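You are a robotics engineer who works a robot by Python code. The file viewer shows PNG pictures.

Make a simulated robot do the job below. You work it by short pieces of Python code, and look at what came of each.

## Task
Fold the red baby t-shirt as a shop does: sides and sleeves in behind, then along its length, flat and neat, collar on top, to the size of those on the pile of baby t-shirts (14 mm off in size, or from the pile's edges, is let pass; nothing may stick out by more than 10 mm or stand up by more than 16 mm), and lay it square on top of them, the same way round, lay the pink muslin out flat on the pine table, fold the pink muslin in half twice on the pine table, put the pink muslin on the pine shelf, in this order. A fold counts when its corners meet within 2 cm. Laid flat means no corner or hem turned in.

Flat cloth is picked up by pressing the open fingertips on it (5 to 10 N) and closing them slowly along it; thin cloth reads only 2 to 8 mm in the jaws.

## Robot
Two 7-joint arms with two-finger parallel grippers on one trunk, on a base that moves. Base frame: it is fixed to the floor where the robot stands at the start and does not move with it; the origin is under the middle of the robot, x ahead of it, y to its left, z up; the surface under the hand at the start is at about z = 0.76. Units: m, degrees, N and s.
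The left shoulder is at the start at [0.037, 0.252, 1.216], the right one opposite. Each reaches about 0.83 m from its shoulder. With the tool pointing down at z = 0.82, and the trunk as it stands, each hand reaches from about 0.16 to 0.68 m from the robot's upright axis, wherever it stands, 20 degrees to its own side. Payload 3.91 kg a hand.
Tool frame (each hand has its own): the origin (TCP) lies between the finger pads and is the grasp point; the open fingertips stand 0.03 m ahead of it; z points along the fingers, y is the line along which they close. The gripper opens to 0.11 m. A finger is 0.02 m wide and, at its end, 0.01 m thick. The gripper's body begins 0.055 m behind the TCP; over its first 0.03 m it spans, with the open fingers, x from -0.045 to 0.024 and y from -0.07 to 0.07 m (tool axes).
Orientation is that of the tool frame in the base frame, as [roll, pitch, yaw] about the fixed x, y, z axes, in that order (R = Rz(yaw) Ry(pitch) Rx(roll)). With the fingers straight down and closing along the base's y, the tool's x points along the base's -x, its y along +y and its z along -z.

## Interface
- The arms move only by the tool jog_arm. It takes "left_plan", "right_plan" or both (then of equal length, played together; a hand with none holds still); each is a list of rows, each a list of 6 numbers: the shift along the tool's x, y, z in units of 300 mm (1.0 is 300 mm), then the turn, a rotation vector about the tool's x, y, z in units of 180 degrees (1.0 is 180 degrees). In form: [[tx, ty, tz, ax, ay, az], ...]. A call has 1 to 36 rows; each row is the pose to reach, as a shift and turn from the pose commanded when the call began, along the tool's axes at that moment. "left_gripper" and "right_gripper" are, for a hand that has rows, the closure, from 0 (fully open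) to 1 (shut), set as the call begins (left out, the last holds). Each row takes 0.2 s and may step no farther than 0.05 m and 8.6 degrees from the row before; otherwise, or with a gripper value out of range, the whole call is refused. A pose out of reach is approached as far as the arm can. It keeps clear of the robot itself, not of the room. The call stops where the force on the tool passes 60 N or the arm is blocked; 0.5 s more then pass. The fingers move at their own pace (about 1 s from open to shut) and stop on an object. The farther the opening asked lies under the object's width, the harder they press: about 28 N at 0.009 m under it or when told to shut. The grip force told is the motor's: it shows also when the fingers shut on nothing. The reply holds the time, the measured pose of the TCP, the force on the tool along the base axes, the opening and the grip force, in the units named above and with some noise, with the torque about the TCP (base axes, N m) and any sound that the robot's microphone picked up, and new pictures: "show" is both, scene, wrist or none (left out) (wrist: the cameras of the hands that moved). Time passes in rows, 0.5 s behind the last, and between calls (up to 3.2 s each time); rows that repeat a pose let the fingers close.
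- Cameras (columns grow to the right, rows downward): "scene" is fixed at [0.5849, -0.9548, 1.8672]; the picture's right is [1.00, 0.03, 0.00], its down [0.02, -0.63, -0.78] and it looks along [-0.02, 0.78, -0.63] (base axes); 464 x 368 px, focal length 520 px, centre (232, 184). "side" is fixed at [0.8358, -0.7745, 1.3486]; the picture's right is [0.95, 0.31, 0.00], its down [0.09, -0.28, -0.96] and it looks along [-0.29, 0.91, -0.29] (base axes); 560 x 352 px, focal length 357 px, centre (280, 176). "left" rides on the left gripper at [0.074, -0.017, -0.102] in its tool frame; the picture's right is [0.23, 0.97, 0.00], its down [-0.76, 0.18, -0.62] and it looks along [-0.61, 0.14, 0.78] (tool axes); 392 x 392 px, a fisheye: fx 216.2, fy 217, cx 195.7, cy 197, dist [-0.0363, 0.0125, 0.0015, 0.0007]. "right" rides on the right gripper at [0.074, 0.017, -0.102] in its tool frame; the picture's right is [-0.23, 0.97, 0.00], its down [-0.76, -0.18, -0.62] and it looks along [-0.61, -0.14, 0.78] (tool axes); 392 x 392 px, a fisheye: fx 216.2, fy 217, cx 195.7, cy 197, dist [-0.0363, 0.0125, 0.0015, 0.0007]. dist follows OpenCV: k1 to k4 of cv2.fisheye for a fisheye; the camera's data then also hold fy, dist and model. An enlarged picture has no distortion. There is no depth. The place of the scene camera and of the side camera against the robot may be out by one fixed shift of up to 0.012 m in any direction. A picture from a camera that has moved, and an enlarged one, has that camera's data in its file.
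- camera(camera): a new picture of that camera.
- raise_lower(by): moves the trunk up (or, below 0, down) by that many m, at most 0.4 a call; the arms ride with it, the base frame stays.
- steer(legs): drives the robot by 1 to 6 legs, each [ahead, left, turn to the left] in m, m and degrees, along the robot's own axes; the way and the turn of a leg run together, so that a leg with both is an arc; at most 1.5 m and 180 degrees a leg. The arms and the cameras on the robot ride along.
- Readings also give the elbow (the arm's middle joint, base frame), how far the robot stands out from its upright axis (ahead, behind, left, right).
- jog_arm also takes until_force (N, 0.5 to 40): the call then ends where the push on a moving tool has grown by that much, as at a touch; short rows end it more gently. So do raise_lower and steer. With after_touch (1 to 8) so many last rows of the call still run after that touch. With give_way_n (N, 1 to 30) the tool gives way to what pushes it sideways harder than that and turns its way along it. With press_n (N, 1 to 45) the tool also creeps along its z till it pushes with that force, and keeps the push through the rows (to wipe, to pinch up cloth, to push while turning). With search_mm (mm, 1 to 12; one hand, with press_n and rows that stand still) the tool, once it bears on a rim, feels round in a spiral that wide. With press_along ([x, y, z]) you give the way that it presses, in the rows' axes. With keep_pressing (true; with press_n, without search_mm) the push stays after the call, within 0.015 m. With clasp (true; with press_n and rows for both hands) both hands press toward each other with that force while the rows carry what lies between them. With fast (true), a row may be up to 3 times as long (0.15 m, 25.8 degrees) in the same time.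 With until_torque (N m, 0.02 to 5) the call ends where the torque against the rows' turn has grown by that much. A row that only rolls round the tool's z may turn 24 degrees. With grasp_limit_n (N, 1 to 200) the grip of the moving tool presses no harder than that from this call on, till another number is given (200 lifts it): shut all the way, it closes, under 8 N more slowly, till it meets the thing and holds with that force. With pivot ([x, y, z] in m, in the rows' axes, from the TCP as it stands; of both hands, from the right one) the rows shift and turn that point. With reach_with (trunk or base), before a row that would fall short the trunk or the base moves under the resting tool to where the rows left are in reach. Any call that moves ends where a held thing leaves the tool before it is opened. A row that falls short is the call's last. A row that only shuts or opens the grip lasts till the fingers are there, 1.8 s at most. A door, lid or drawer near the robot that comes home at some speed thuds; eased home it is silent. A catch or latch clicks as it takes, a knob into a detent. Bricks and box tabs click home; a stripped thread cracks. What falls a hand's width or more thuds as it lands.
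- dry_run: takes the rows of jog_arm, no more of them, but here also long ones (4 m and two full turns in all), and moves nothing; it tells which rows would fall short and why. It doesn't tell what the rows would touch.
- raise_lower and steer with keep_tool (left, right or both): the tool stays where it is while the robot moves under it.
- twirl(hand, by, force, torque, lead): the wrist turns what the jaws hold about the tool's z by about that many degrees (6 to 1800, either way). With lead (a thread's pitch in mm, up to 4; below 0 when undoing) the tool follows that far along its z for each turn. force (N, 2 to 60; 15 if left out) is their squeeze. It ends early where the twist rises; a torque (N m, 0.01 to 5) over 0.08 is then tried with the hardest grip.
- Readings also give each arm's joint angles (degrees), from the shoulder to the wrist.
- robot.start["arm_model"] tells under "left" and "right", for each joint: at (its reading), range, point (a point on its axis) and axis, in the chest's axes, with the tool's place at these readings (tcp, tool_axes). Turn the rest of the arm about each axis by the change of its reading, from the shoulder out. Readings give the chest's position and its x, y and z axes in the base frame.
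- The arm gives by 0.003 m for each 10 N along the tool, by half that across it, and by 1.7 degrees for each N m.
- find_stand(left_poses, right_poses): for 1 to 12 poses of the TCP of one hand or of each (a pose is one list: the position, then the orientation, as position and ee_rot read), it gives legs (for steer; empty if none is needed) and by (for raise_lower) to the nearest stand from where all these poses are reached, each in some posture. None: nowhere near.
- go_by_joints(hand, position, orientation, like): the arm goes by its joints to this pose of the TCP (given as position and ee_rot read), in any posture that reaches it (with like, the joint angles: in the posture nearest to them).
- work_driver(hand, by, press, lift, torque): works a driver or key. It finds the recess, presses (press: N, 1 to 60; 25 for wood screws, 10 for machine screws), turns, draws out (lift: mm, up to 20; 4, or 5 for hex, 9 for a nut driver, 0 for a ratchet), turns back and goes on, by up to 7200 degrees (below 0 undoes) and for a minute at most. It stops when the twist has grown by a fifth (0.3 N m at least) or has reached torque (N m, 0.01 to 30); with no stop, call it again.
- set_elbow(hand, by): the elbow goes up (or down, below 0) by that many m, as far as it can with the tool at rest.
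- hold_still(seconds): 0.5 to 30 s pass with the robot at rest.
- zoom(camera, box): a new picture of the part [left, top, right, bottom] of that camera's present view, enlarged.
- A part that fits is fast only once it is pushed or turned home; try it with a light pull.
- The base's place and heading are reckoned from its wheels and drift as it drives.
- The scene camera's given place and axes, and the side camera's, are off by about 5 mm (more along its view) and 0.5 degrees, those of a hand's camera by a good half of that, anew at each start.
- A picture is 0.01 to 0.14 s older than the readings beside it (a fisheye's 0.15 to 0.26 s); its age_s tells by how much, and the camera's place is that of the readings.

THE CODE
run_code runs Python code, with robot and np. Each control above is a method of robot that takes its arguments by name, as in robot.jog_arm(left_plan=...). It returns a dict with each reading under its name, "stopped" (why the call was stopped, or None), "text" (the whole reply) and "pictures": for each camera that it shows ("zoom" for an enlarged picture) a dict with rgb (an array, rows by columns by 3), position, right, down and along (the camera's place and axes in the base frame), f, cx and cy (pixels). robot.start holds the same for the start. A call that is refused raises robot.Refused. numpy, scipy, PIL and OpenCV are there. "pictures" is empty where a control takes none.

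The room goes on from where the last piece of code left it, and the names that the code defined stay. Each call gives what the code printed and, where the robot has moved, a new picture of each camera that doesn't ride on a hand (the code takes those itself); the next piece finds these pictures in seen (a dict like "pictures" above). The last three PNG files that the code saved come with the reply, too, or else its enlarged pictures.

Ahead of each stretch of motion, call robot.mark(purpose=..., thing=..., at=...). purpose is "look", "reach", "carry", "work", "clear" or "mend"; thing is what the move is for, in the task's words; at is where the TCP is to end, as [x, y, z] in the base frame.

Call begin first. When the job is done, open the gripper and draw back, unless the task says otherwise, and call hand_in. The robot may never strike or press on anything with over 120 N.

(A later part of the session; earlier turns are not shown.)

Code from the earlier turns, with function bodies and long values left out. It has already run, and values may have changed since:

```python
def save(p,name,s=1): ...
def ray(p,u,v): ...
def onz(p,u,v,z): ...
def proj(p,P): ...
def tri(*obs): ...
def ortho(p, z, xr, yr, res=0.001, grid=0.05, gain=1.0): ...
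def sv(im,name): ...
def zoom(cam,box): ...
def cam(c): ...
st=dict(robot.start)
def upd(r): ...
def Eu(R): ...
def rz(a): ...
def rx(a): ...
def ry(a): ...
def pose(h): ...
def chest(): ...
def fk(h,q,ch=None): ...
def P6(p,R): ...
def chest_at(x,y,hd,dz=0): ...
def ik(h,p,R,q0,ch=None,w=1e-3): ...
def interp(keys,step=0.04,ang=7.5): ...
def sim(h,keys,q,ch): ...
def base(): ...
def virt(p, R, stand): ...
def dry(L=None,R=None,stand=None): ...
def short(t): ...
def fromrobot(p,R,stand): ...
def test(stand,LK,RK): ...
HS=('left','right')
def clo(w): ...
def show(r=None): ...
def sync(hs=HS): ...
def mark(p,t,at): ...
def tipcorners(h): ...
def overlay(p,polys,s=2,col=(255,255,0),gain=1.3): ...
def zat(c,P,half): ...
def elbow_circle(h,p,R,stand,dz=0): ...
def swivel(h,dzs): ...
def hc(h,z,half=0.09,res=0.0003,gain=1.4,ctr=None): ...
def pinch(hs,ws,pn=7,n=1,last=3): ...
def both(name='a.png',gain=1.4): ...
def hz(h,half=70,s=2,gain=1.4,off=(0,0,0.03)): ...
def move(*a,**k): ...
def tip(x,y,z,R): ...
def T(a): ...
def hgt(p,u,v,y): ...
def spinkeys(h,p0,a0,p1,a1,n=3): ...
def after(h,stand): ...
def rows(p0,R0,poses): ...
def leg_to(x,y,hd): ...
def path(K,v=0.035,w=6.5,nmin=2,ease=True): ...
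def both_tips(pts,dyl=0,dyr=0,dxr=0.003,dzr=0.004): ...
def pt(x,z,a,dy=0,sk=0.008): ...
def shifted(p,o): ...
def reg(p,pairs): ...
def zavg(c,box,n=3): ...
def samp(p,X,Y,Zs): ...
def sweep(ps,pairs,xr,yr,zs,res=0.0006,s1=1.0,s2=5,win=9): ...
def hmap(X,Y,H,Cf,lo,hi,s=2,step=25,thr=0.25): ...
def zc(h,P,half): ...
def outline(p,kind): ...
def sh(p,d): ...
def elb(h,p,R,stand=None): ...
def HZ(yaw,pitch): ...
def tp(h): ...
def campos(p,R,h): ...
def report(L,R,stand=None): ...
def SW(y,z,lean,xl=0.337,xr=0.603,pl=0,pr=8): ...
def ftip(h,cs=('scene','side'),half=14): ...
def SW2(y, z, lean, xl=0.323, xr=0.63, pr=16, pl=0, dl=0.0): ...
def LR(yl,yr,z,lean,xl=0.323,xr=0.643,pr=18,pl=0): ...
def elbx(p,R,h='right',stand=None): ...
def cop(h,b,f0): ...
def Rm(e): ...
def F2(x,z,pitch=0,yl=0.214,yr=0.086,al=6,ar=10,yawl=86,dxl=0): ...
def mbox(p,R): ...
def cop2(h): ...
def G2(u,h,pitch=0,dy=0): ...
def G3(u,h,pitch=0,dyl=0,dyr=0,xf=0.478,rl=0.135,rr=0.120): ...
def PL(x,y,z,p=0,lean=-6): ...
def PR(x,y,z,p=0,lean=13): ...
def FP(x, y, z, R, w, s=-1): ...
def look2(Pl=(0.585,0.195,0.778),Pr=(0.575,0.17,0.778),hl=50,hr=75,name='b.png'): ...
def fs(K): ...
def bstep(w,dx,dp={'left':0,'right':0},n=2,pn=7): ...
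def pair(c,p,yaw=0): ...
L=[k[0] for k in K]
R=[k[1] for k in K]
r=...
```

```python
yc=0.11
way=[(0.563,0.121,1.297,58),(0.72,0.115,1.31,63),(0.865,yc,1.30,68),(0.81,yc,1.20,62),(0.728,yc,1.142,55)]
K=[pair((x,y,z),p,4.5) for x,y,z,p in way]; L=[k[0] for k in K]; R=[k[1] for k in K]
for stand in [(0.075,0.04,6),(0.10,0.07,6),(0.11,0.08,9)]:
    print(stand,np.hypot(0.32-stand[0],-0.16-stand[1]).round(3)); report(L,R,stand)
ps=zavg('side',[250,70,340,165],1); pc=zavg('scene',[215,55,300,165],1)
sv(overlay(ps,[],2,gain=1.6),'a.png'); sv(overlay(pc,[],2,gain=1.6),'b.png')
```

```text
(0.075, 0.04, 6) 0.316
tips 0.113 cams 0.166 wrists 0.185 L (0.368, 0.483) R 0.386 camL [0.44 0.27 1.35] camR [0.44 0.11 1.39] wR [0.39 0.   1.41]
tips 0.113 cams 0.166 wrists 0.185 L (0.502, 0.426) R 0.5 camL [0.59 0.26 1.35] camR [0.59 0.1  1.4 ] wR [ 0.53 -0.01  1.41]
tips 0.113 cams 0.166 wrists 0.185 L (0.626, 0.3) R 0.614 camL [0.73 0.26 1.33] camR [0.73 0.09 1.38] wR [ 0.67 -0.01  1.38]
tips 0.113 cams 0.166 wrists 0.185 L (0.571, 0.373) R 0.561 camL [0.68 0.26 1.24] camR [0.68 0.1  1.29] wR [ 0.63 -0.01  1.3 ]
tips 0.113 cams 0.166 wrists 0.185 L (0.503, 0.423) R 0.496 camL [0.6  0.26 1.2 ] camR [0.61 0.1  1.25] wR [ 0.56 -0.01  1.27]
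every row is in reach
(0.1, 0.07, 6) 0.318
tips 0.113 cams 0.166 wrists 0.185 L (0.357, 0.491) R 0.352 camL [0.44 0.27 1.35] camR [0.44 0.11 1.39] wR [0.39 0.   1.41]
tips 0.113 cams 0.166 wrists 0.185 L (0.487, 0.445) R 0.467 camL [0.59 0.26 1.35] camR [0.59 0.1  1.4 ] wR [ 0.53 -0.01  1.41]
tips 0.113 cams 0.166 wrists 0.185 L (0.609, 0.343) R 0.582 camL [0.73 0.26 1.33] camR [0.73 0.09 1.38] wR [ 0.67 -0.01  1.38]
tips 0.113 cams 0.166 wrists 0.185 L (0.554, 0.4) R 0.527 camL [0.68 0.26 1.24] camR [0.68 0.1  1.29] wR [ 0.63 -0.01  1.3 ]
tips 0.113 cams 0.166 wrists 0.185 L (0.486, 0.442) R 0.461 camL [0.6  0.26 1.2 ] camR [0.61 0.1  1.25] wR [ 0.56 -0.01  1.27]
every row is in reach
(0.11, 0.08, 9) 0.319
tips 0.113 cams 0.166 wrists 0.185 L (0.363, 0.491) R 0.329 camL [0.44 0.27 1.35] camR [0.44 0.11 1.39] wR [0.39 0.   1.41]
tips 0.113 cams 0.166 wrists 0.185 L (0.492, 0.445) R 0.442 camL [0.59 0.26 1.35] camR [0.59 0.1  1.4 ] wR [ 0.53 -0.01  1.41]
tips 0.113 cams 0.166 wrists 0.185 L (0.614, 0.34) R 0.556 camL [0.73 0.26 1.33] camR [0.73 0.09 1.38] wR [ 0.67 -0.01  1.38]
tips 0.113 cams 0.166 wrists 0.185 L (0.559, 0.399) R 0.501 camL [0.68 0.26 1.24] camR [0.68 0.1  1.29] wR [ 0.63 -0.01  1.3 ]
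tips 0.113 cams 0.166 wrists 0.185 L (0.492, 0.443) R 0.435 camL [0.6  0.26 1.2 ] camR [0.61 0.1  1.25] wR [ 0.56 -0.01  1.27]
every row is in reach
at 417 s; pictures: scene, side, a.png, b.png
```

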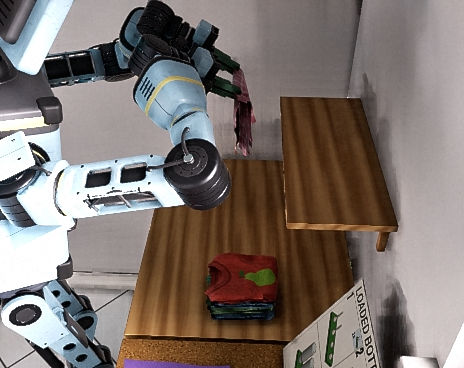

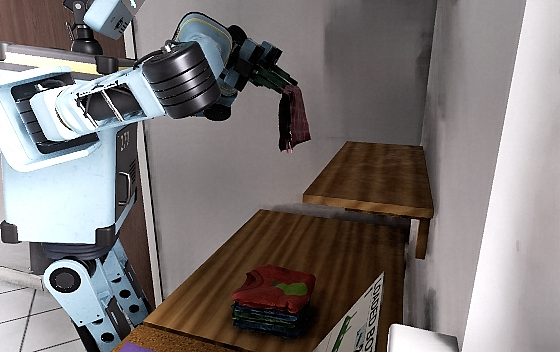

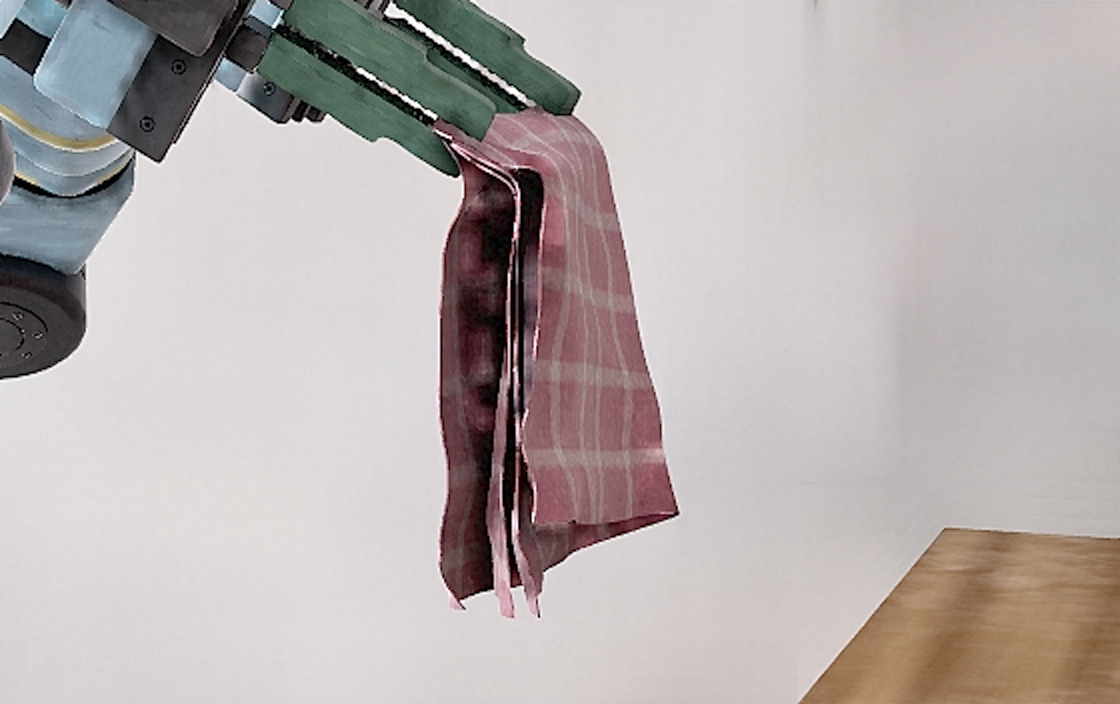

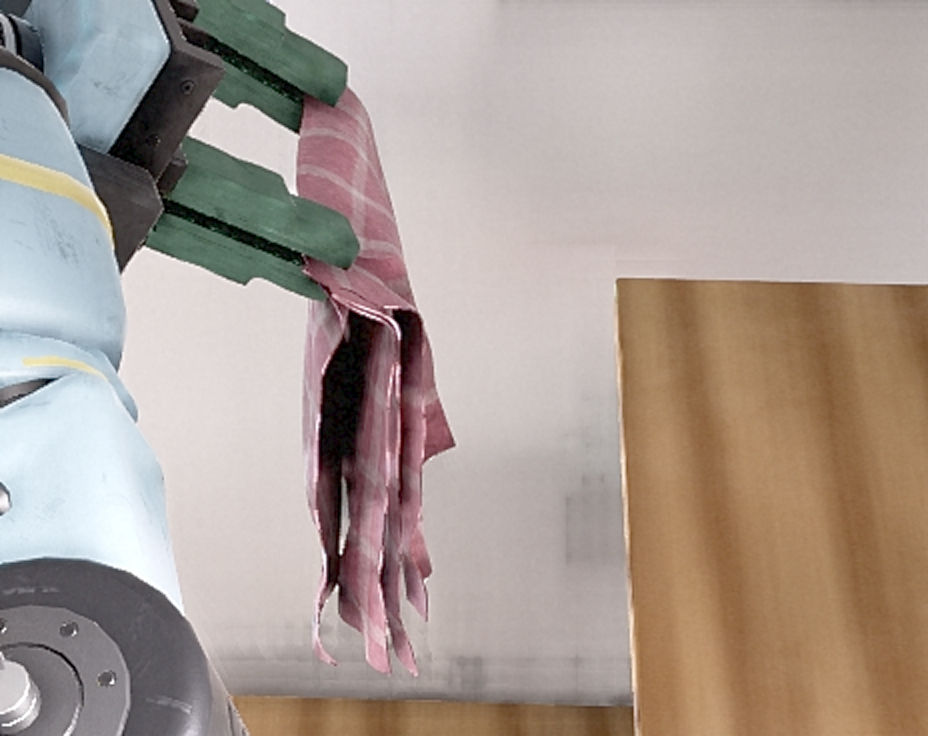

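```python
ps=zoom('side',[270,125,320,157]); pc=zoom('scene',[228,128,266,158])
sv(overlay(ps,[],2,gain=1.7),'a.png'); sv(overlay(pc,[],2,gain=1.7),'b.png')
ps2=zoom('side',[268,76,312,104]); sv(overlay(ps2,[],2,gain=1.7),'c.png')
```

```text
at 417 s; pictures: a.png, b.png, c.png
```

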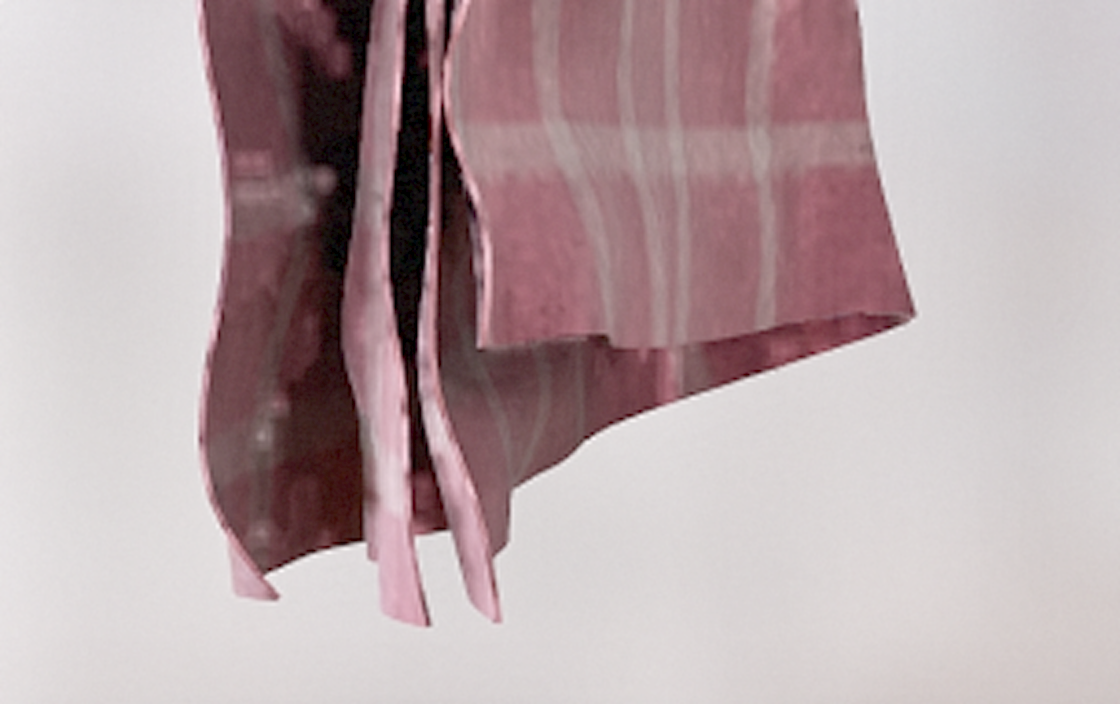

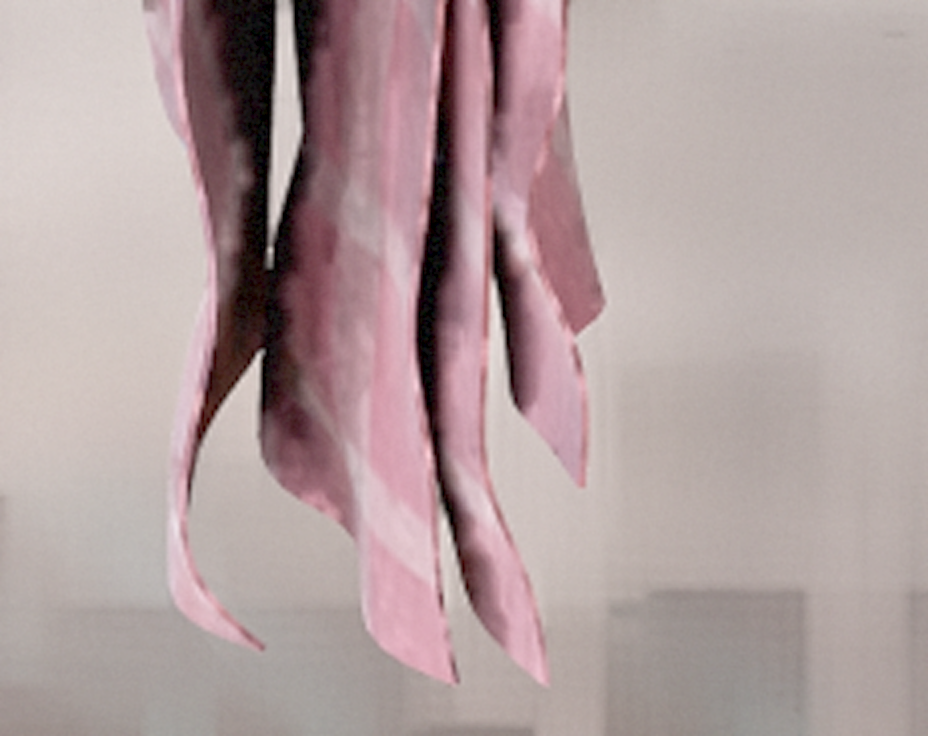

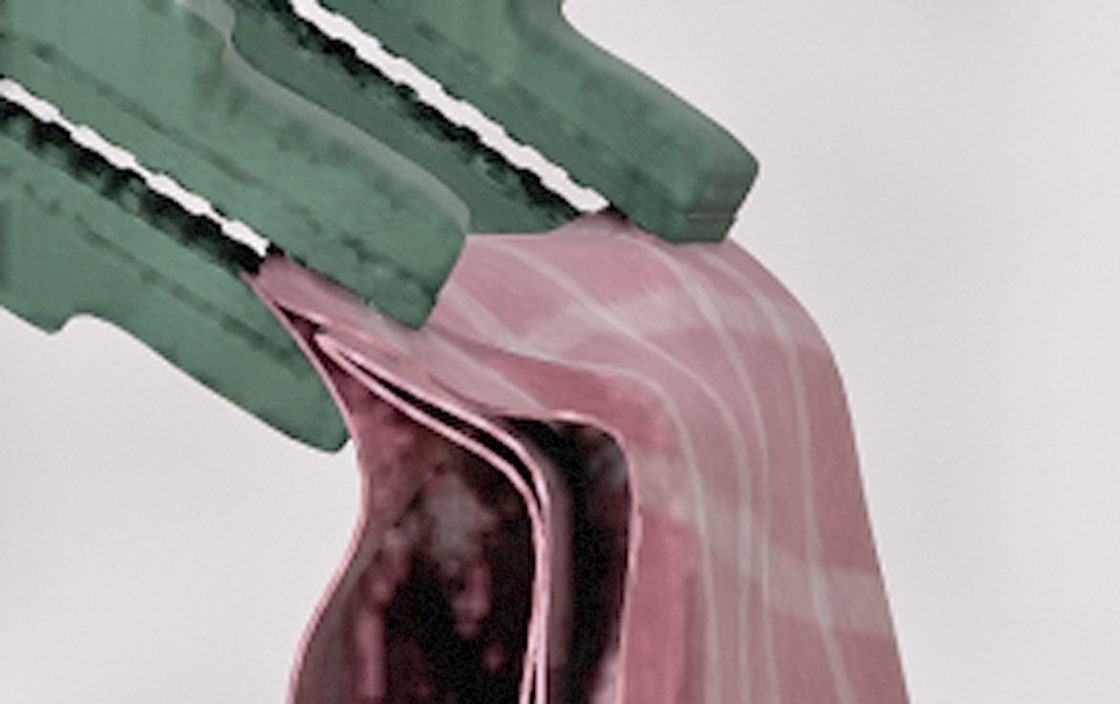

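```python
mark('carry','pink muslin',pose('left')[0])
r=upd(robot.steer(legs=[leg_to(0.095,0.075,6)],keep_tool='both')); sync(); show(r)
print(tp('left'),tp('right'))
```

```text
left [0.5345, 0.1776, 1.3142] [122.1, 3.3, 89.4] F [-1.0, 0.4, -1.0] w 0.0042 g 8.1 elb [0.392, 0.4248, 1.2218] q [88.5, 16.3, -48.5, 121.9, -143.7, 115.1, 153.8]
right [0.5367, 0.0561, 1.3168] [121.4, -6.6, 106.0] F [-0.9, 0.8, 0.5] w 0.0032 g 12.6 elb [0.4319, -0.293, 1.3309] q [110.4, 30.1, -71.4, 124.4, -125.0, 92.5, -6.7]
t 421.5 base [0.0954, 0.0685, 5.8] chest [0.0814, 0.069, 1.2594] out [0.48, 0.28, 0.4, 0.46] stopped None
stops so far: 1
[0.55990265 0.17641624 1.29828448] [0.56081939 0.06488502 1.3012733 ]
at 422 s; pictures: scene, side
```

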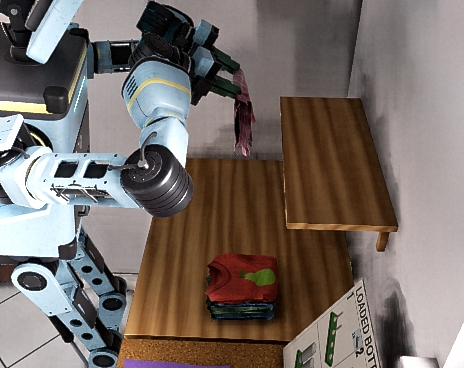

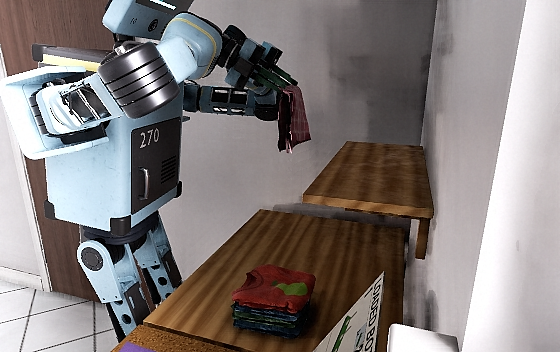

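```python
ps=zoom('side',[240,65,360,160]); pc=zoom('scene',[200,55,320,165])
polys=[T for h in HS for T in tipcorners(h)]
sv(overlay(ps,polys,2,gain=1.6),'a.png'); sv(overlay(pc,polys,2,gain=1.6),'b.png')
S=np.array([[0.68,-0.145,1.11],[0.92,-0.145,1.11],[0.92,0.39,1.11],[0.68,0.39,1.11]])
a=overlay(cam('side'),[S],2); b=overlay(cam('scene'),[S],2); sv(np.hstack([a[:704,500:],b[:704,400:]]),'c.png')
```

```text
at 422 s; pictures: a.png, b.png, c.png
```

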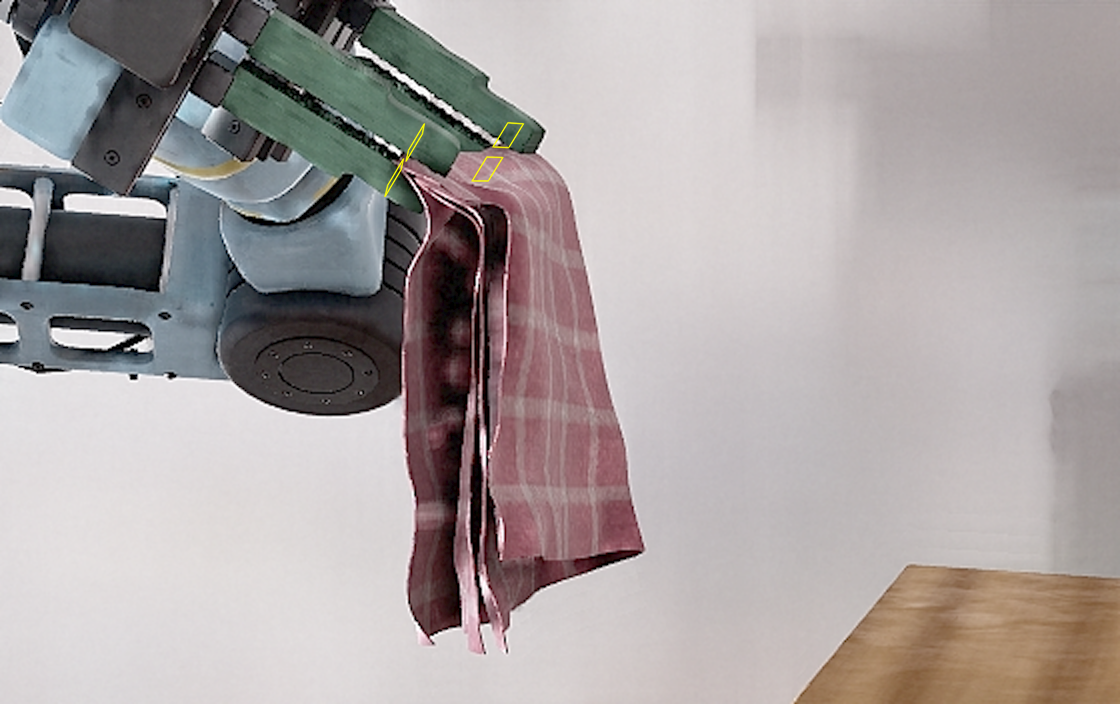

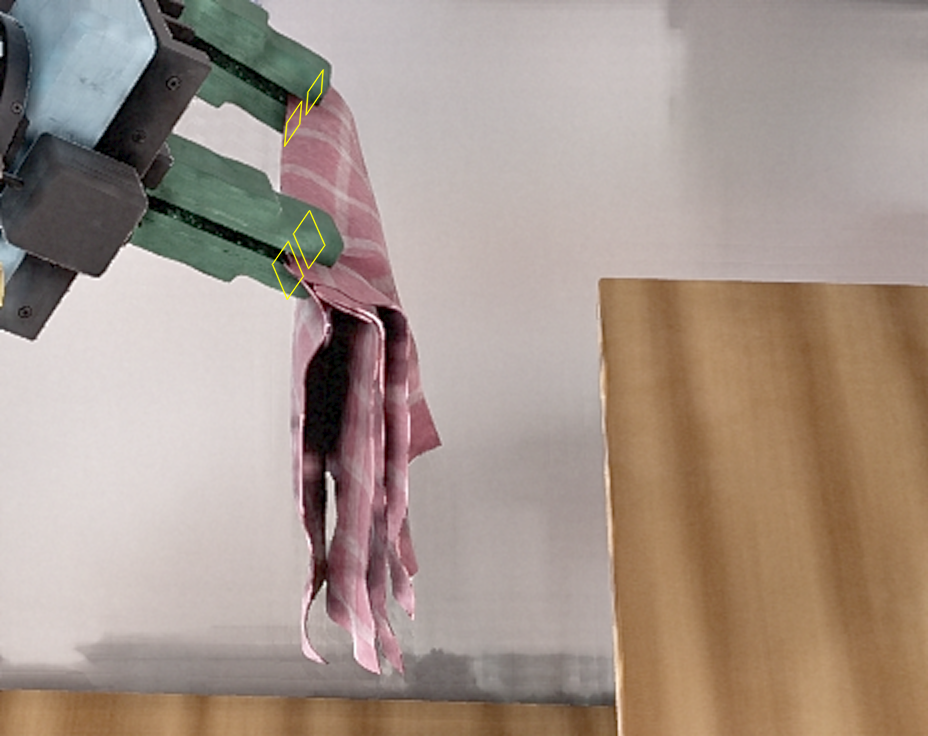

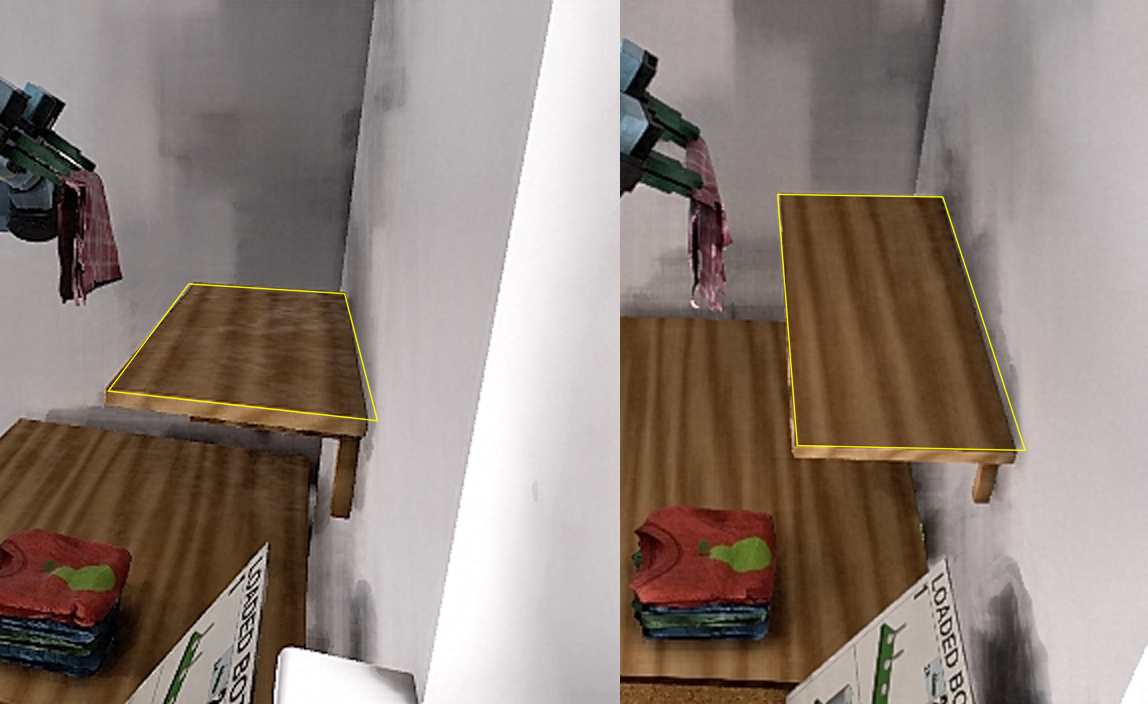

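```python
yc=0.115
way=[(0.70,0.118,1.308,59),(0.845,yc,1.305,61),(0.858,yc,1.290,61),(0.842,yc,1.270,60),(0.812,yc,1.243,58)]
K=[pair((x,y,z),p,4.5) for x,y,z,p in way]; L=[k[0] for k in K]; R=[k[1] for k in K]
report(L,R)
mark('carry','pink muslin',L[2][0])
r=move(L=L[:3],R=R[:3],v=0.022,hold=2)
ps=zoom('side',[350,70,450,190]); pc=zoom('scene',[310,60,420,180])
sv(overlay(ps,[],2,gain=1.6),'a.png'); sv(overlay(pc,[],2,gain=1.6),'b.png')
```

```text
tips 0.113 cams 0.166 wrists 0.185 L (0.484, 0.45) R 0.464 camL [0.57 0.26 1.36] camR [0.57 0.1  1.4 ] wR [ 0.52 -0.    1.42]
tips 0.113 cams 0.166 wrists 0.185 L (0.612, 0.343) R 0.585 camL [0.72 0.26 1.35] camR [0.72 0.1  1.4 ] wR [ 0.66 -0.01  1.41]
tips 0.113 cams 0.166 wrists 0.185 L (0.621, 0.329) R 0.593 camL [0.73 0.26 1.34] camR [0.73 0.1  1.38] wR [ 0.68 -0.01  1.4 ]
tips 0.113 cams 0.166 wrists 0.185 L (0.604, 0.355) R 0.577 camL [0.71 0.26 1.32] camR [0.71 0.1  1.36] wR [ 0.66 -0.01  1.38]
tips 0.113 cams 0.166 wrists 0.185 L (0.575, 0.386) R 0.548 camL [0.69 0.26 1.29] camR [0.69 0.1  1.34] wR [ 0.64 -0.    1.36]
every row is in reach
left [0.8307, 0.1718, 1.3026] [119.1, 2.6, 89.1] F [-1.2, 0.2, -1.1] w 0.0042 g 8.5 elb [0.409, 0.3139, 1.2881] q [100.6, -2.6, -57.3, 40.5, -145.7, 59.6, 126.4]
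right [0.8342, 0.0499, 1.3067] [118.7, -6.2, 106.0] F [-1.2, 1.1, 0.7] w 0.0032 g 13.3 elb [0.4561, -0.1999, 1.3039] q [104.7, 14.1, -74.0, 55.5, -125.2, 53.9, -49.5]
t 425.6 base [0.0954, 0.0685, 5.8] chest [0.0812, 0.0688, 1.2595] out [0.78, 0.28, 0.32, 0.38] stopped None
left joints allow a turn about the tool's z of: [310.0, -50.0]
right joints allow a turn about the tool's z of: [240.0, -130.0]
stops so far: 1
at 426 s; pictures: scene, side, a.png, b.png
```

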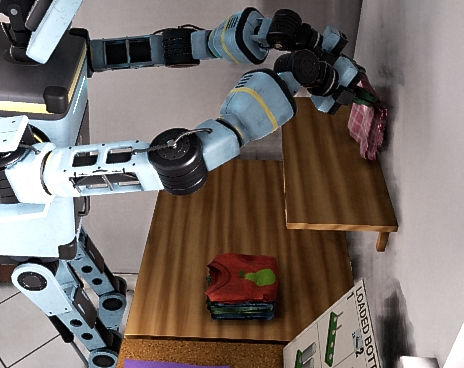

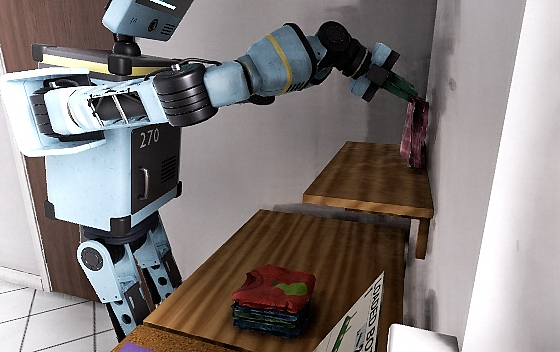

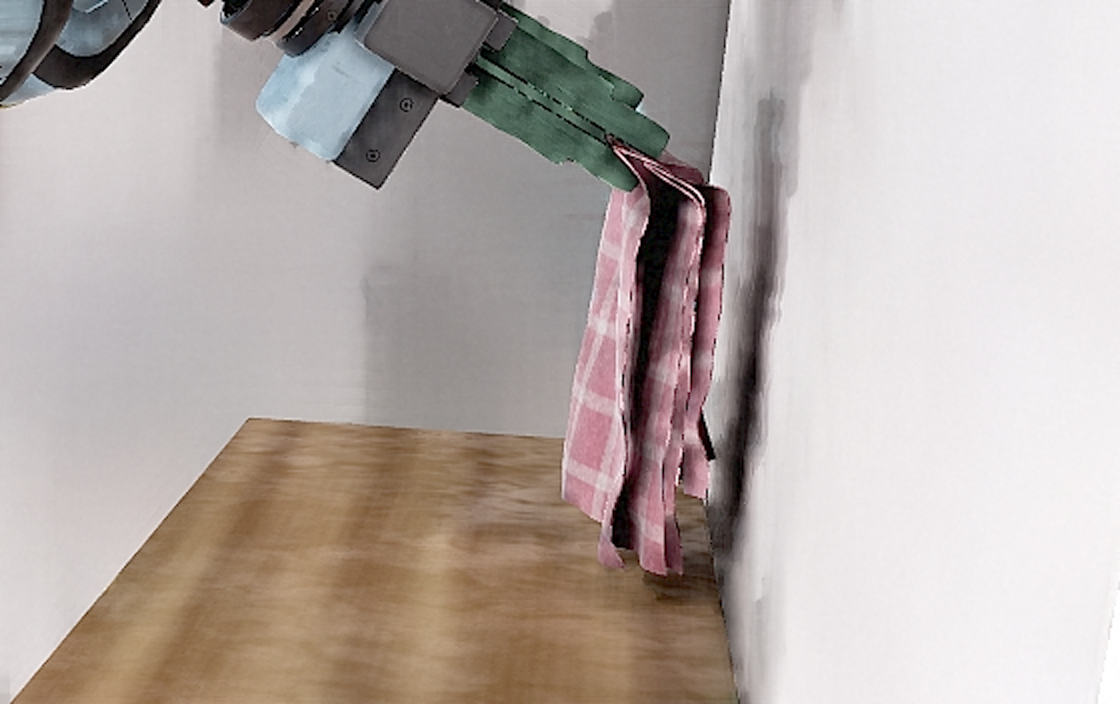

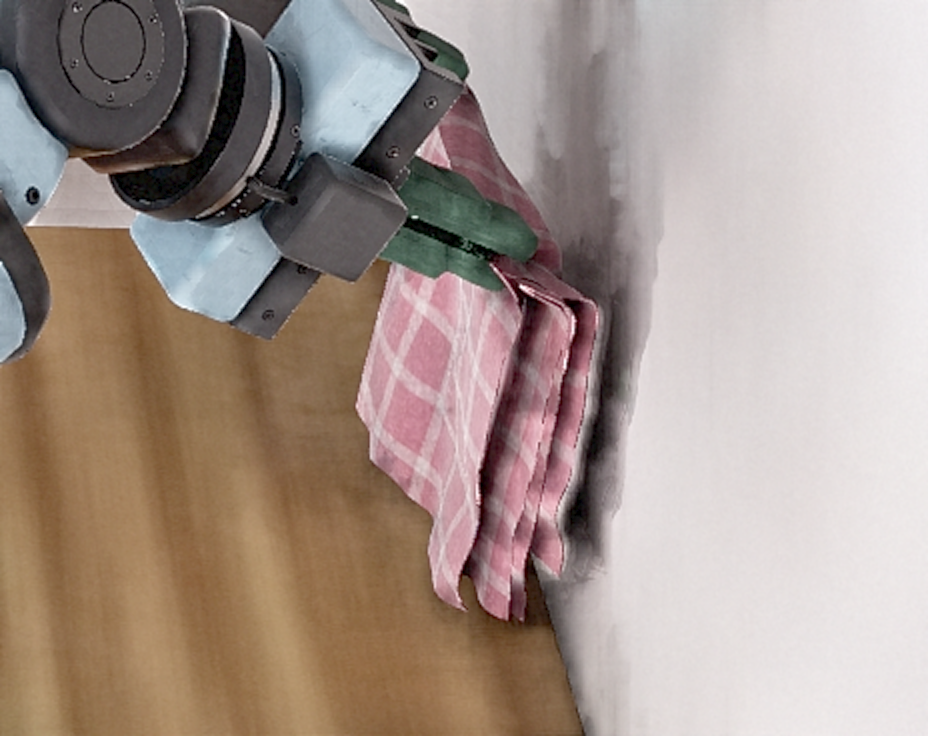

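```python
for k,(a_,b_) in {'LB corner':((563,498),(357,408)),'LB alt':((563,498),(372,458)),'bottom':((622,567),(462,608)),'L2':((665,573),(506,618)),'L3':((682,572),(524,620)),'top':((705,497),(561,573))}.items():
    X,e=tri((ps,a_[0]/2,a_[1]/2),(pc,b_[0]/2,b_[1]/2)); print(k,X.round(4),np.round(e,4))
print(tp('left'),tp('right'))
both('a.png')
polys=[T for h in HS for T in tipcorners(h)]
sv(overlay(ps,polys,2,gain=1.6),'b.png')
```

```text
LB corner [0.8562 0.2247 1.1173] [0. 0.]
LB alt [0.8539 0.1675 1.1299] [0.0013 0.0013]
bottom [0.8755 0.0667 1.127 ] [0.0021 0.0021]
L2 [0.891  0.059  1.1281] [0.0019 0.0019]
L3 [0.8968 0.055  1.1302] [0.0018 0.0018]
top [0.9011 0.0385 1.1641] [0.001 0.001]
[0.85689954 0.17072649 1.28802496] [0.85906614 0.05864887 1.29237756]
at 426 s; pictures: a.png, b.png
```

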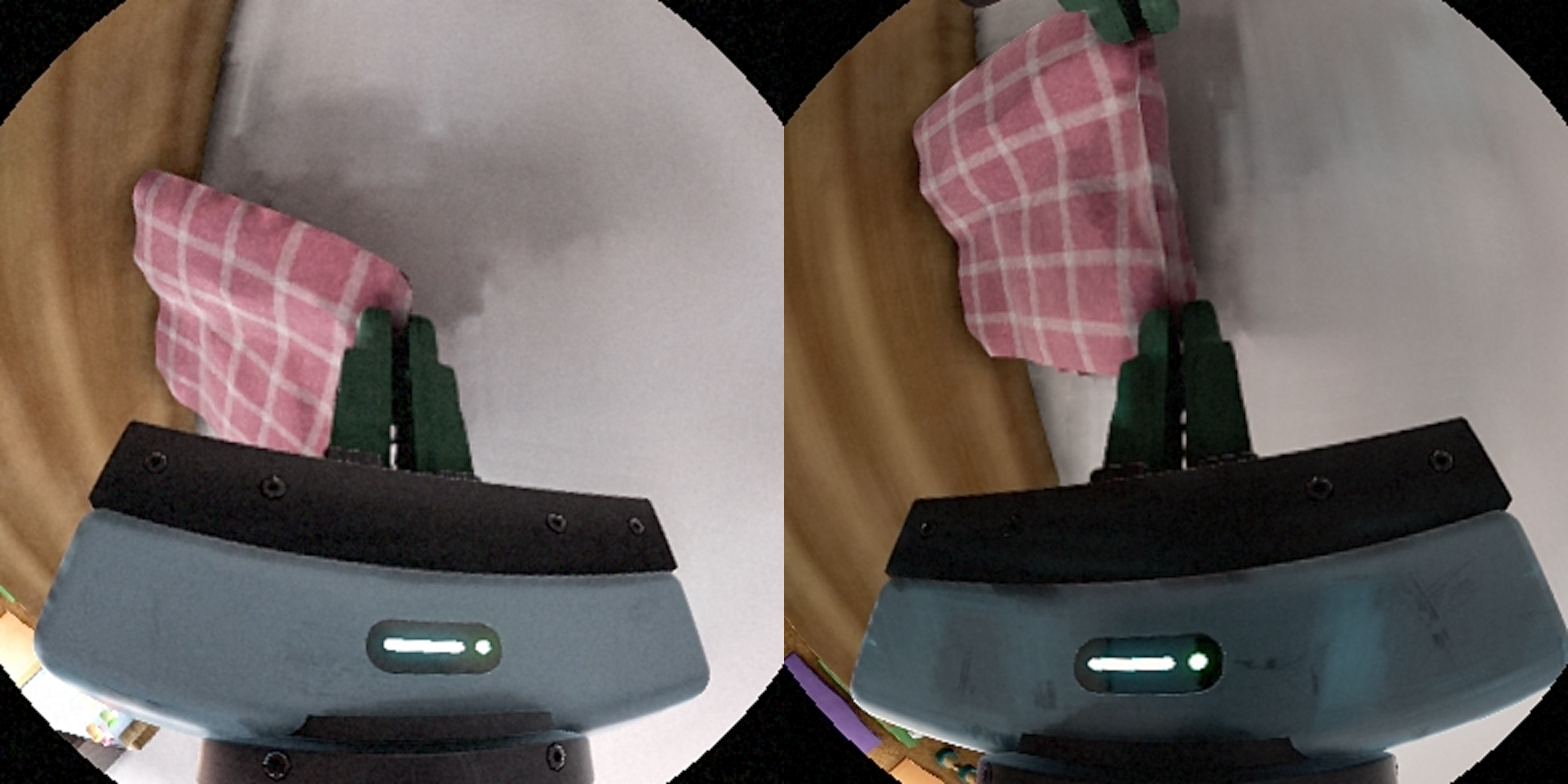

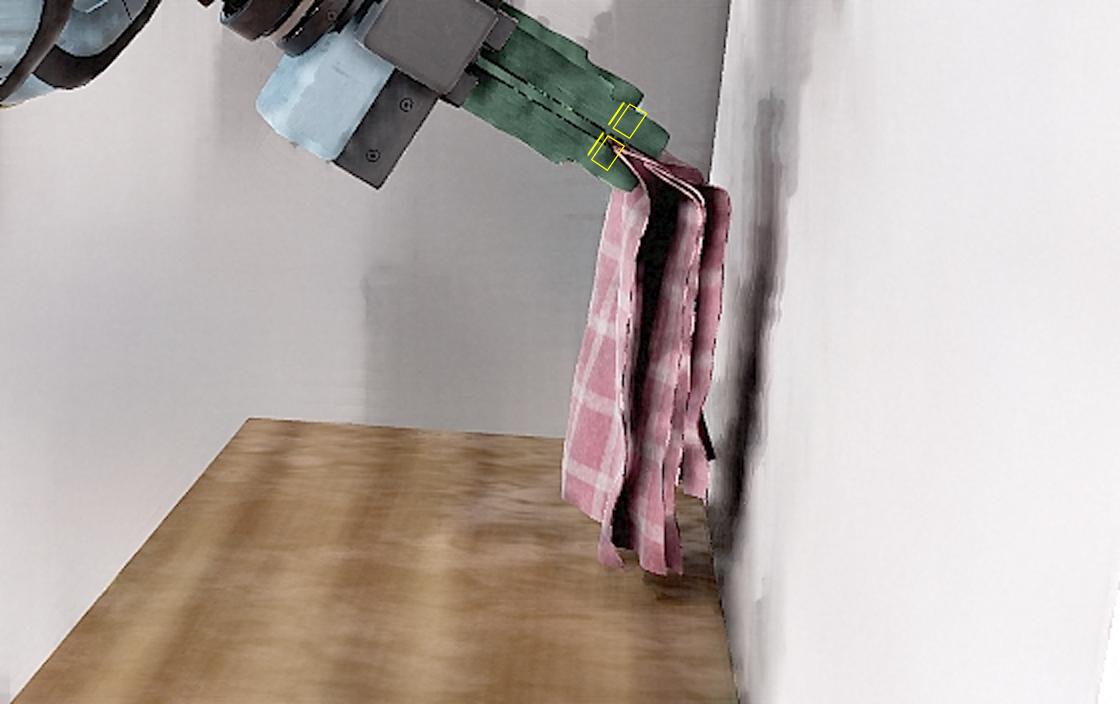

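```python
way=[(0.847,yc,1.276,60),(0.824,yc,1.255,58),(0.790,yc,1.222,54)]
K=[pair((x,y,z),p,4.5) for x,y,z,p in way]; L=[k[0] for k in K]; R=[k[1] for k in K]
mark('carry','pink muslin',pair((0.70,yc,1.138),40,4.5)[0][0])
r=move(L=L,R=R,v=0.011,quiet=True)
ps=zoom('side',[335,105,445,195]); pc=zoom('scene',[295,85,405,180])
sv(overlay(ps,[],2,gain=1.6),'a.png'); sv(overlay(pc,[],2,gain=1.6),'b.png'); both('c.png')
```

```text
at 429 s; pictures: scene, side, a.png, b.png, c.png
```

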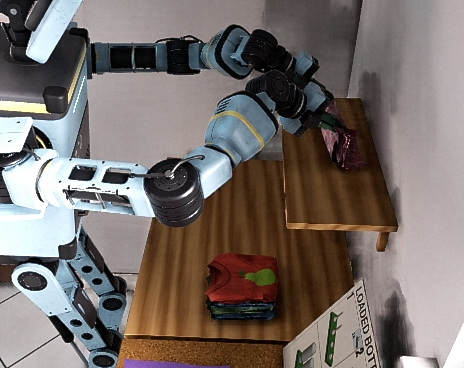

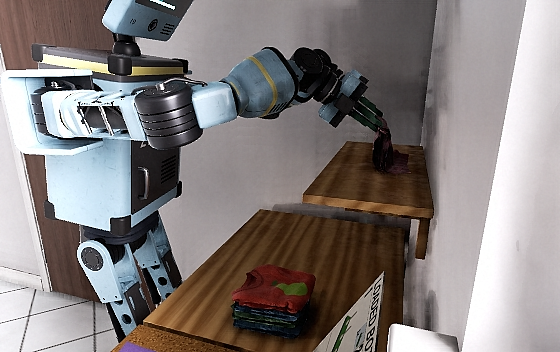

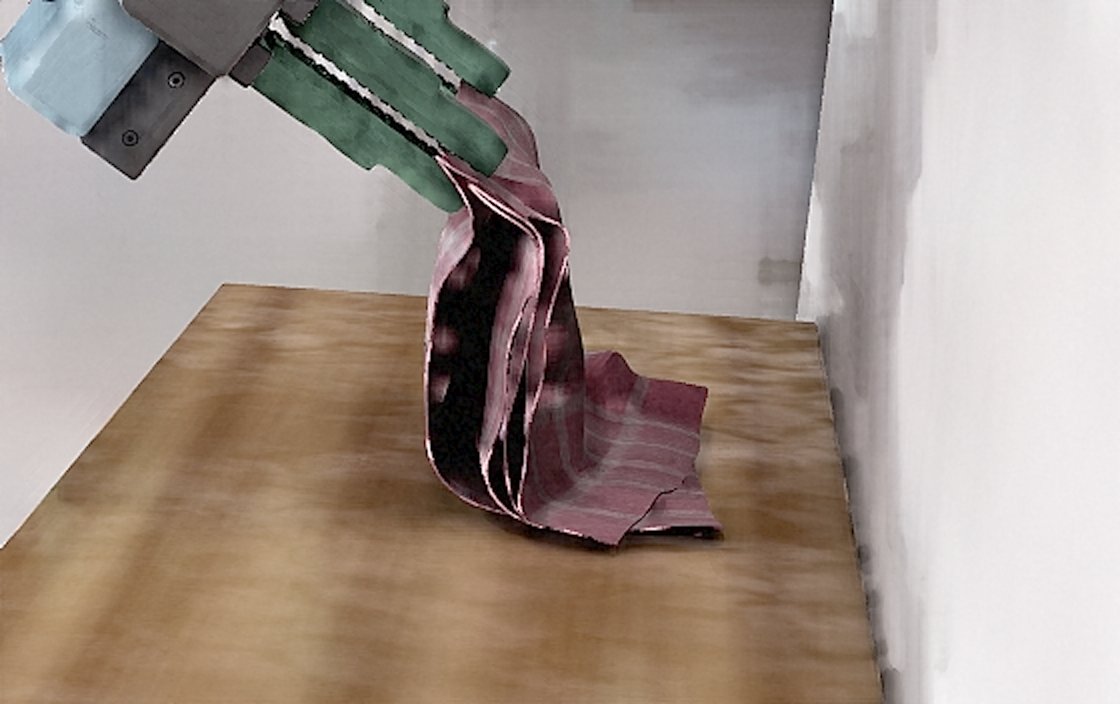

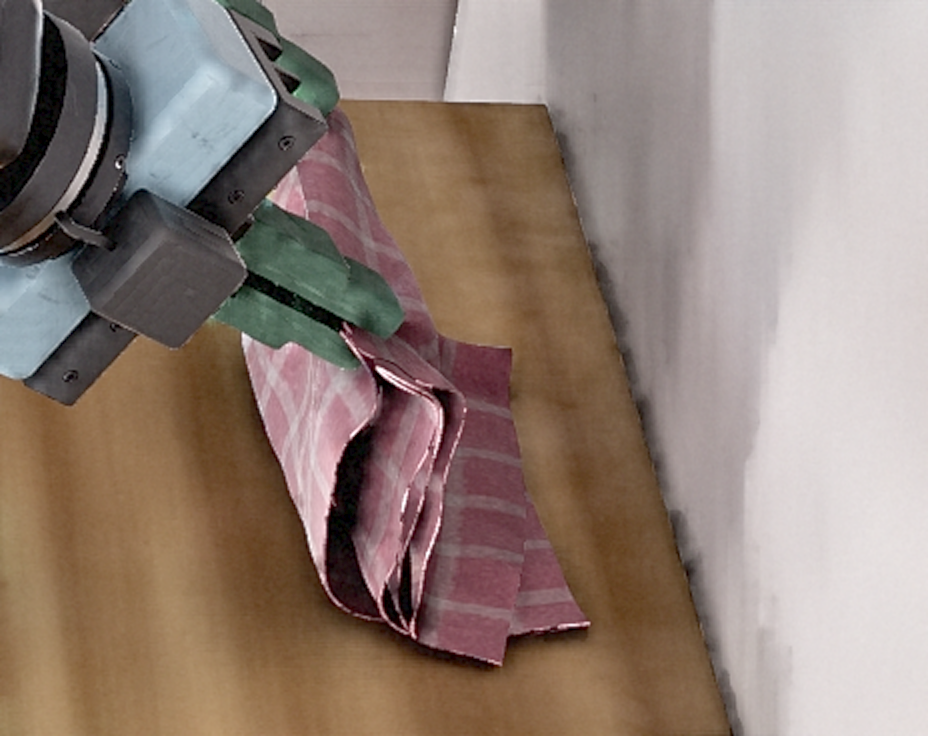

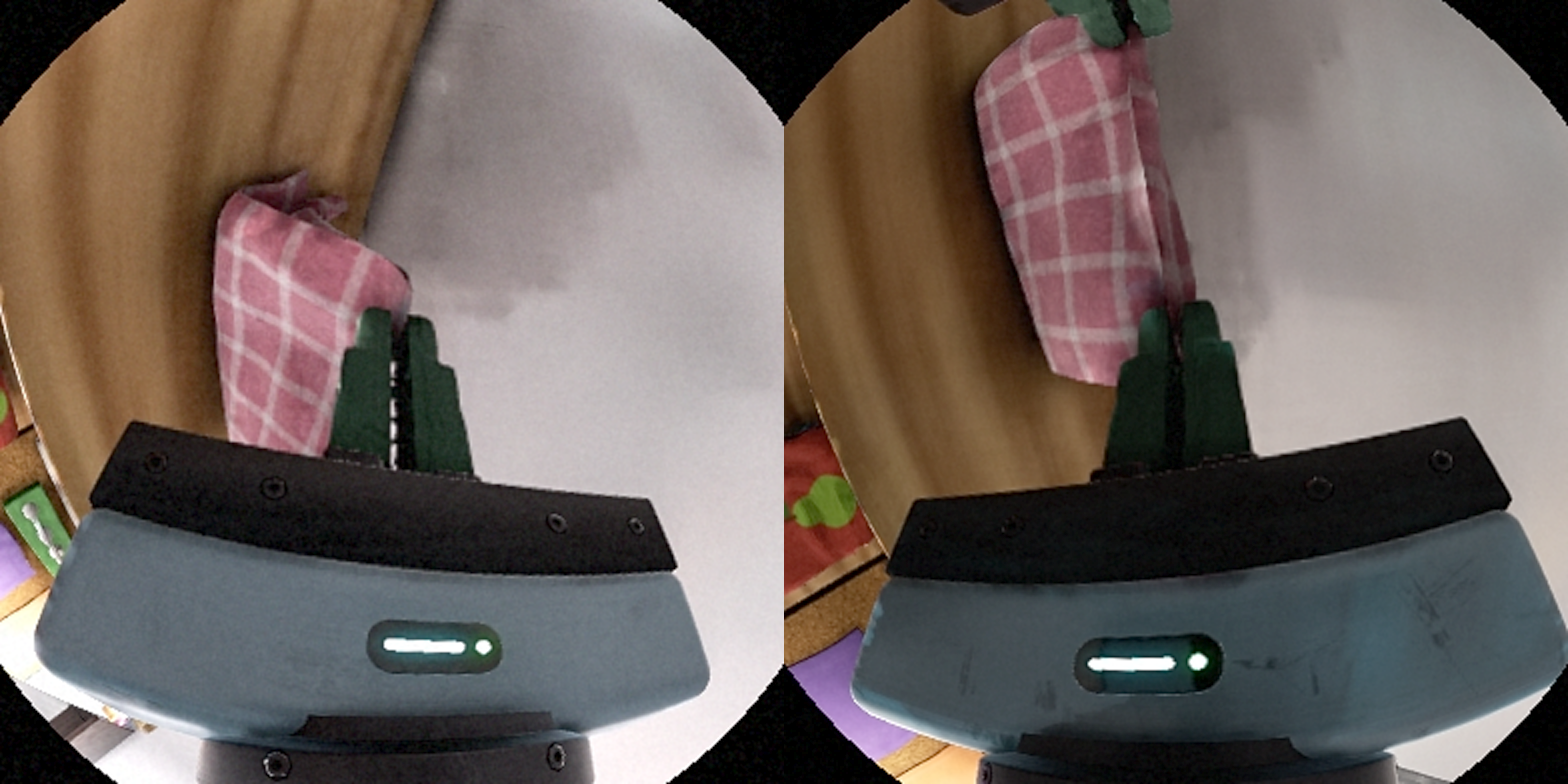

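```python
for k,(a_,b_) in {'top':((618,545),(502,665)),'inner':((722,530),(590,626)),'top left':((707,388),(512,349)),'outer apex':((437,157),(342,330)),'inner apex':((470,185),(376,367))}.items():
    X,e=tri((ps,a_[0]/2,a_[1]/2),(pc,b_[0]/2,b_[1]/2)); print(k,X.round(4),np.round(e,4))
print(tp('left'),tp('right'),st['right_gripper_width'],st['right_grip_force'])
sv(overlay(zavg('side',[368,140,416,180]),[],2,gain=1.9),'a.png'); sv(overlay(zavg('scene',[328,122,372,174]),[],2,gain=1.7),'b.png')
sv(overlay(zavg('left',[100,65,200,165]),[],2,gain=1.9),'c.png')
```

```text
top [0.8487 0.0357 1.1145] [0.0016 0.0016]
inner [0.8775 0.0526 1.1171] [0.001 0.001]
top left [0.8748 0.1965 1.1255] [0.0014 0.0014]
outer apex [0.7891 0.0586 1.22  ] [0.0011 0.0011]
inner apex [0.799  0.0489 1.2137] [0.0015 0.0015]
[0.78908477 0.17143318 1.22017077] [0.79100868 0.05887984 1.223137  ] 0.0032 13.6
at 429 s; pictures: a.png, b.png, c.png
```

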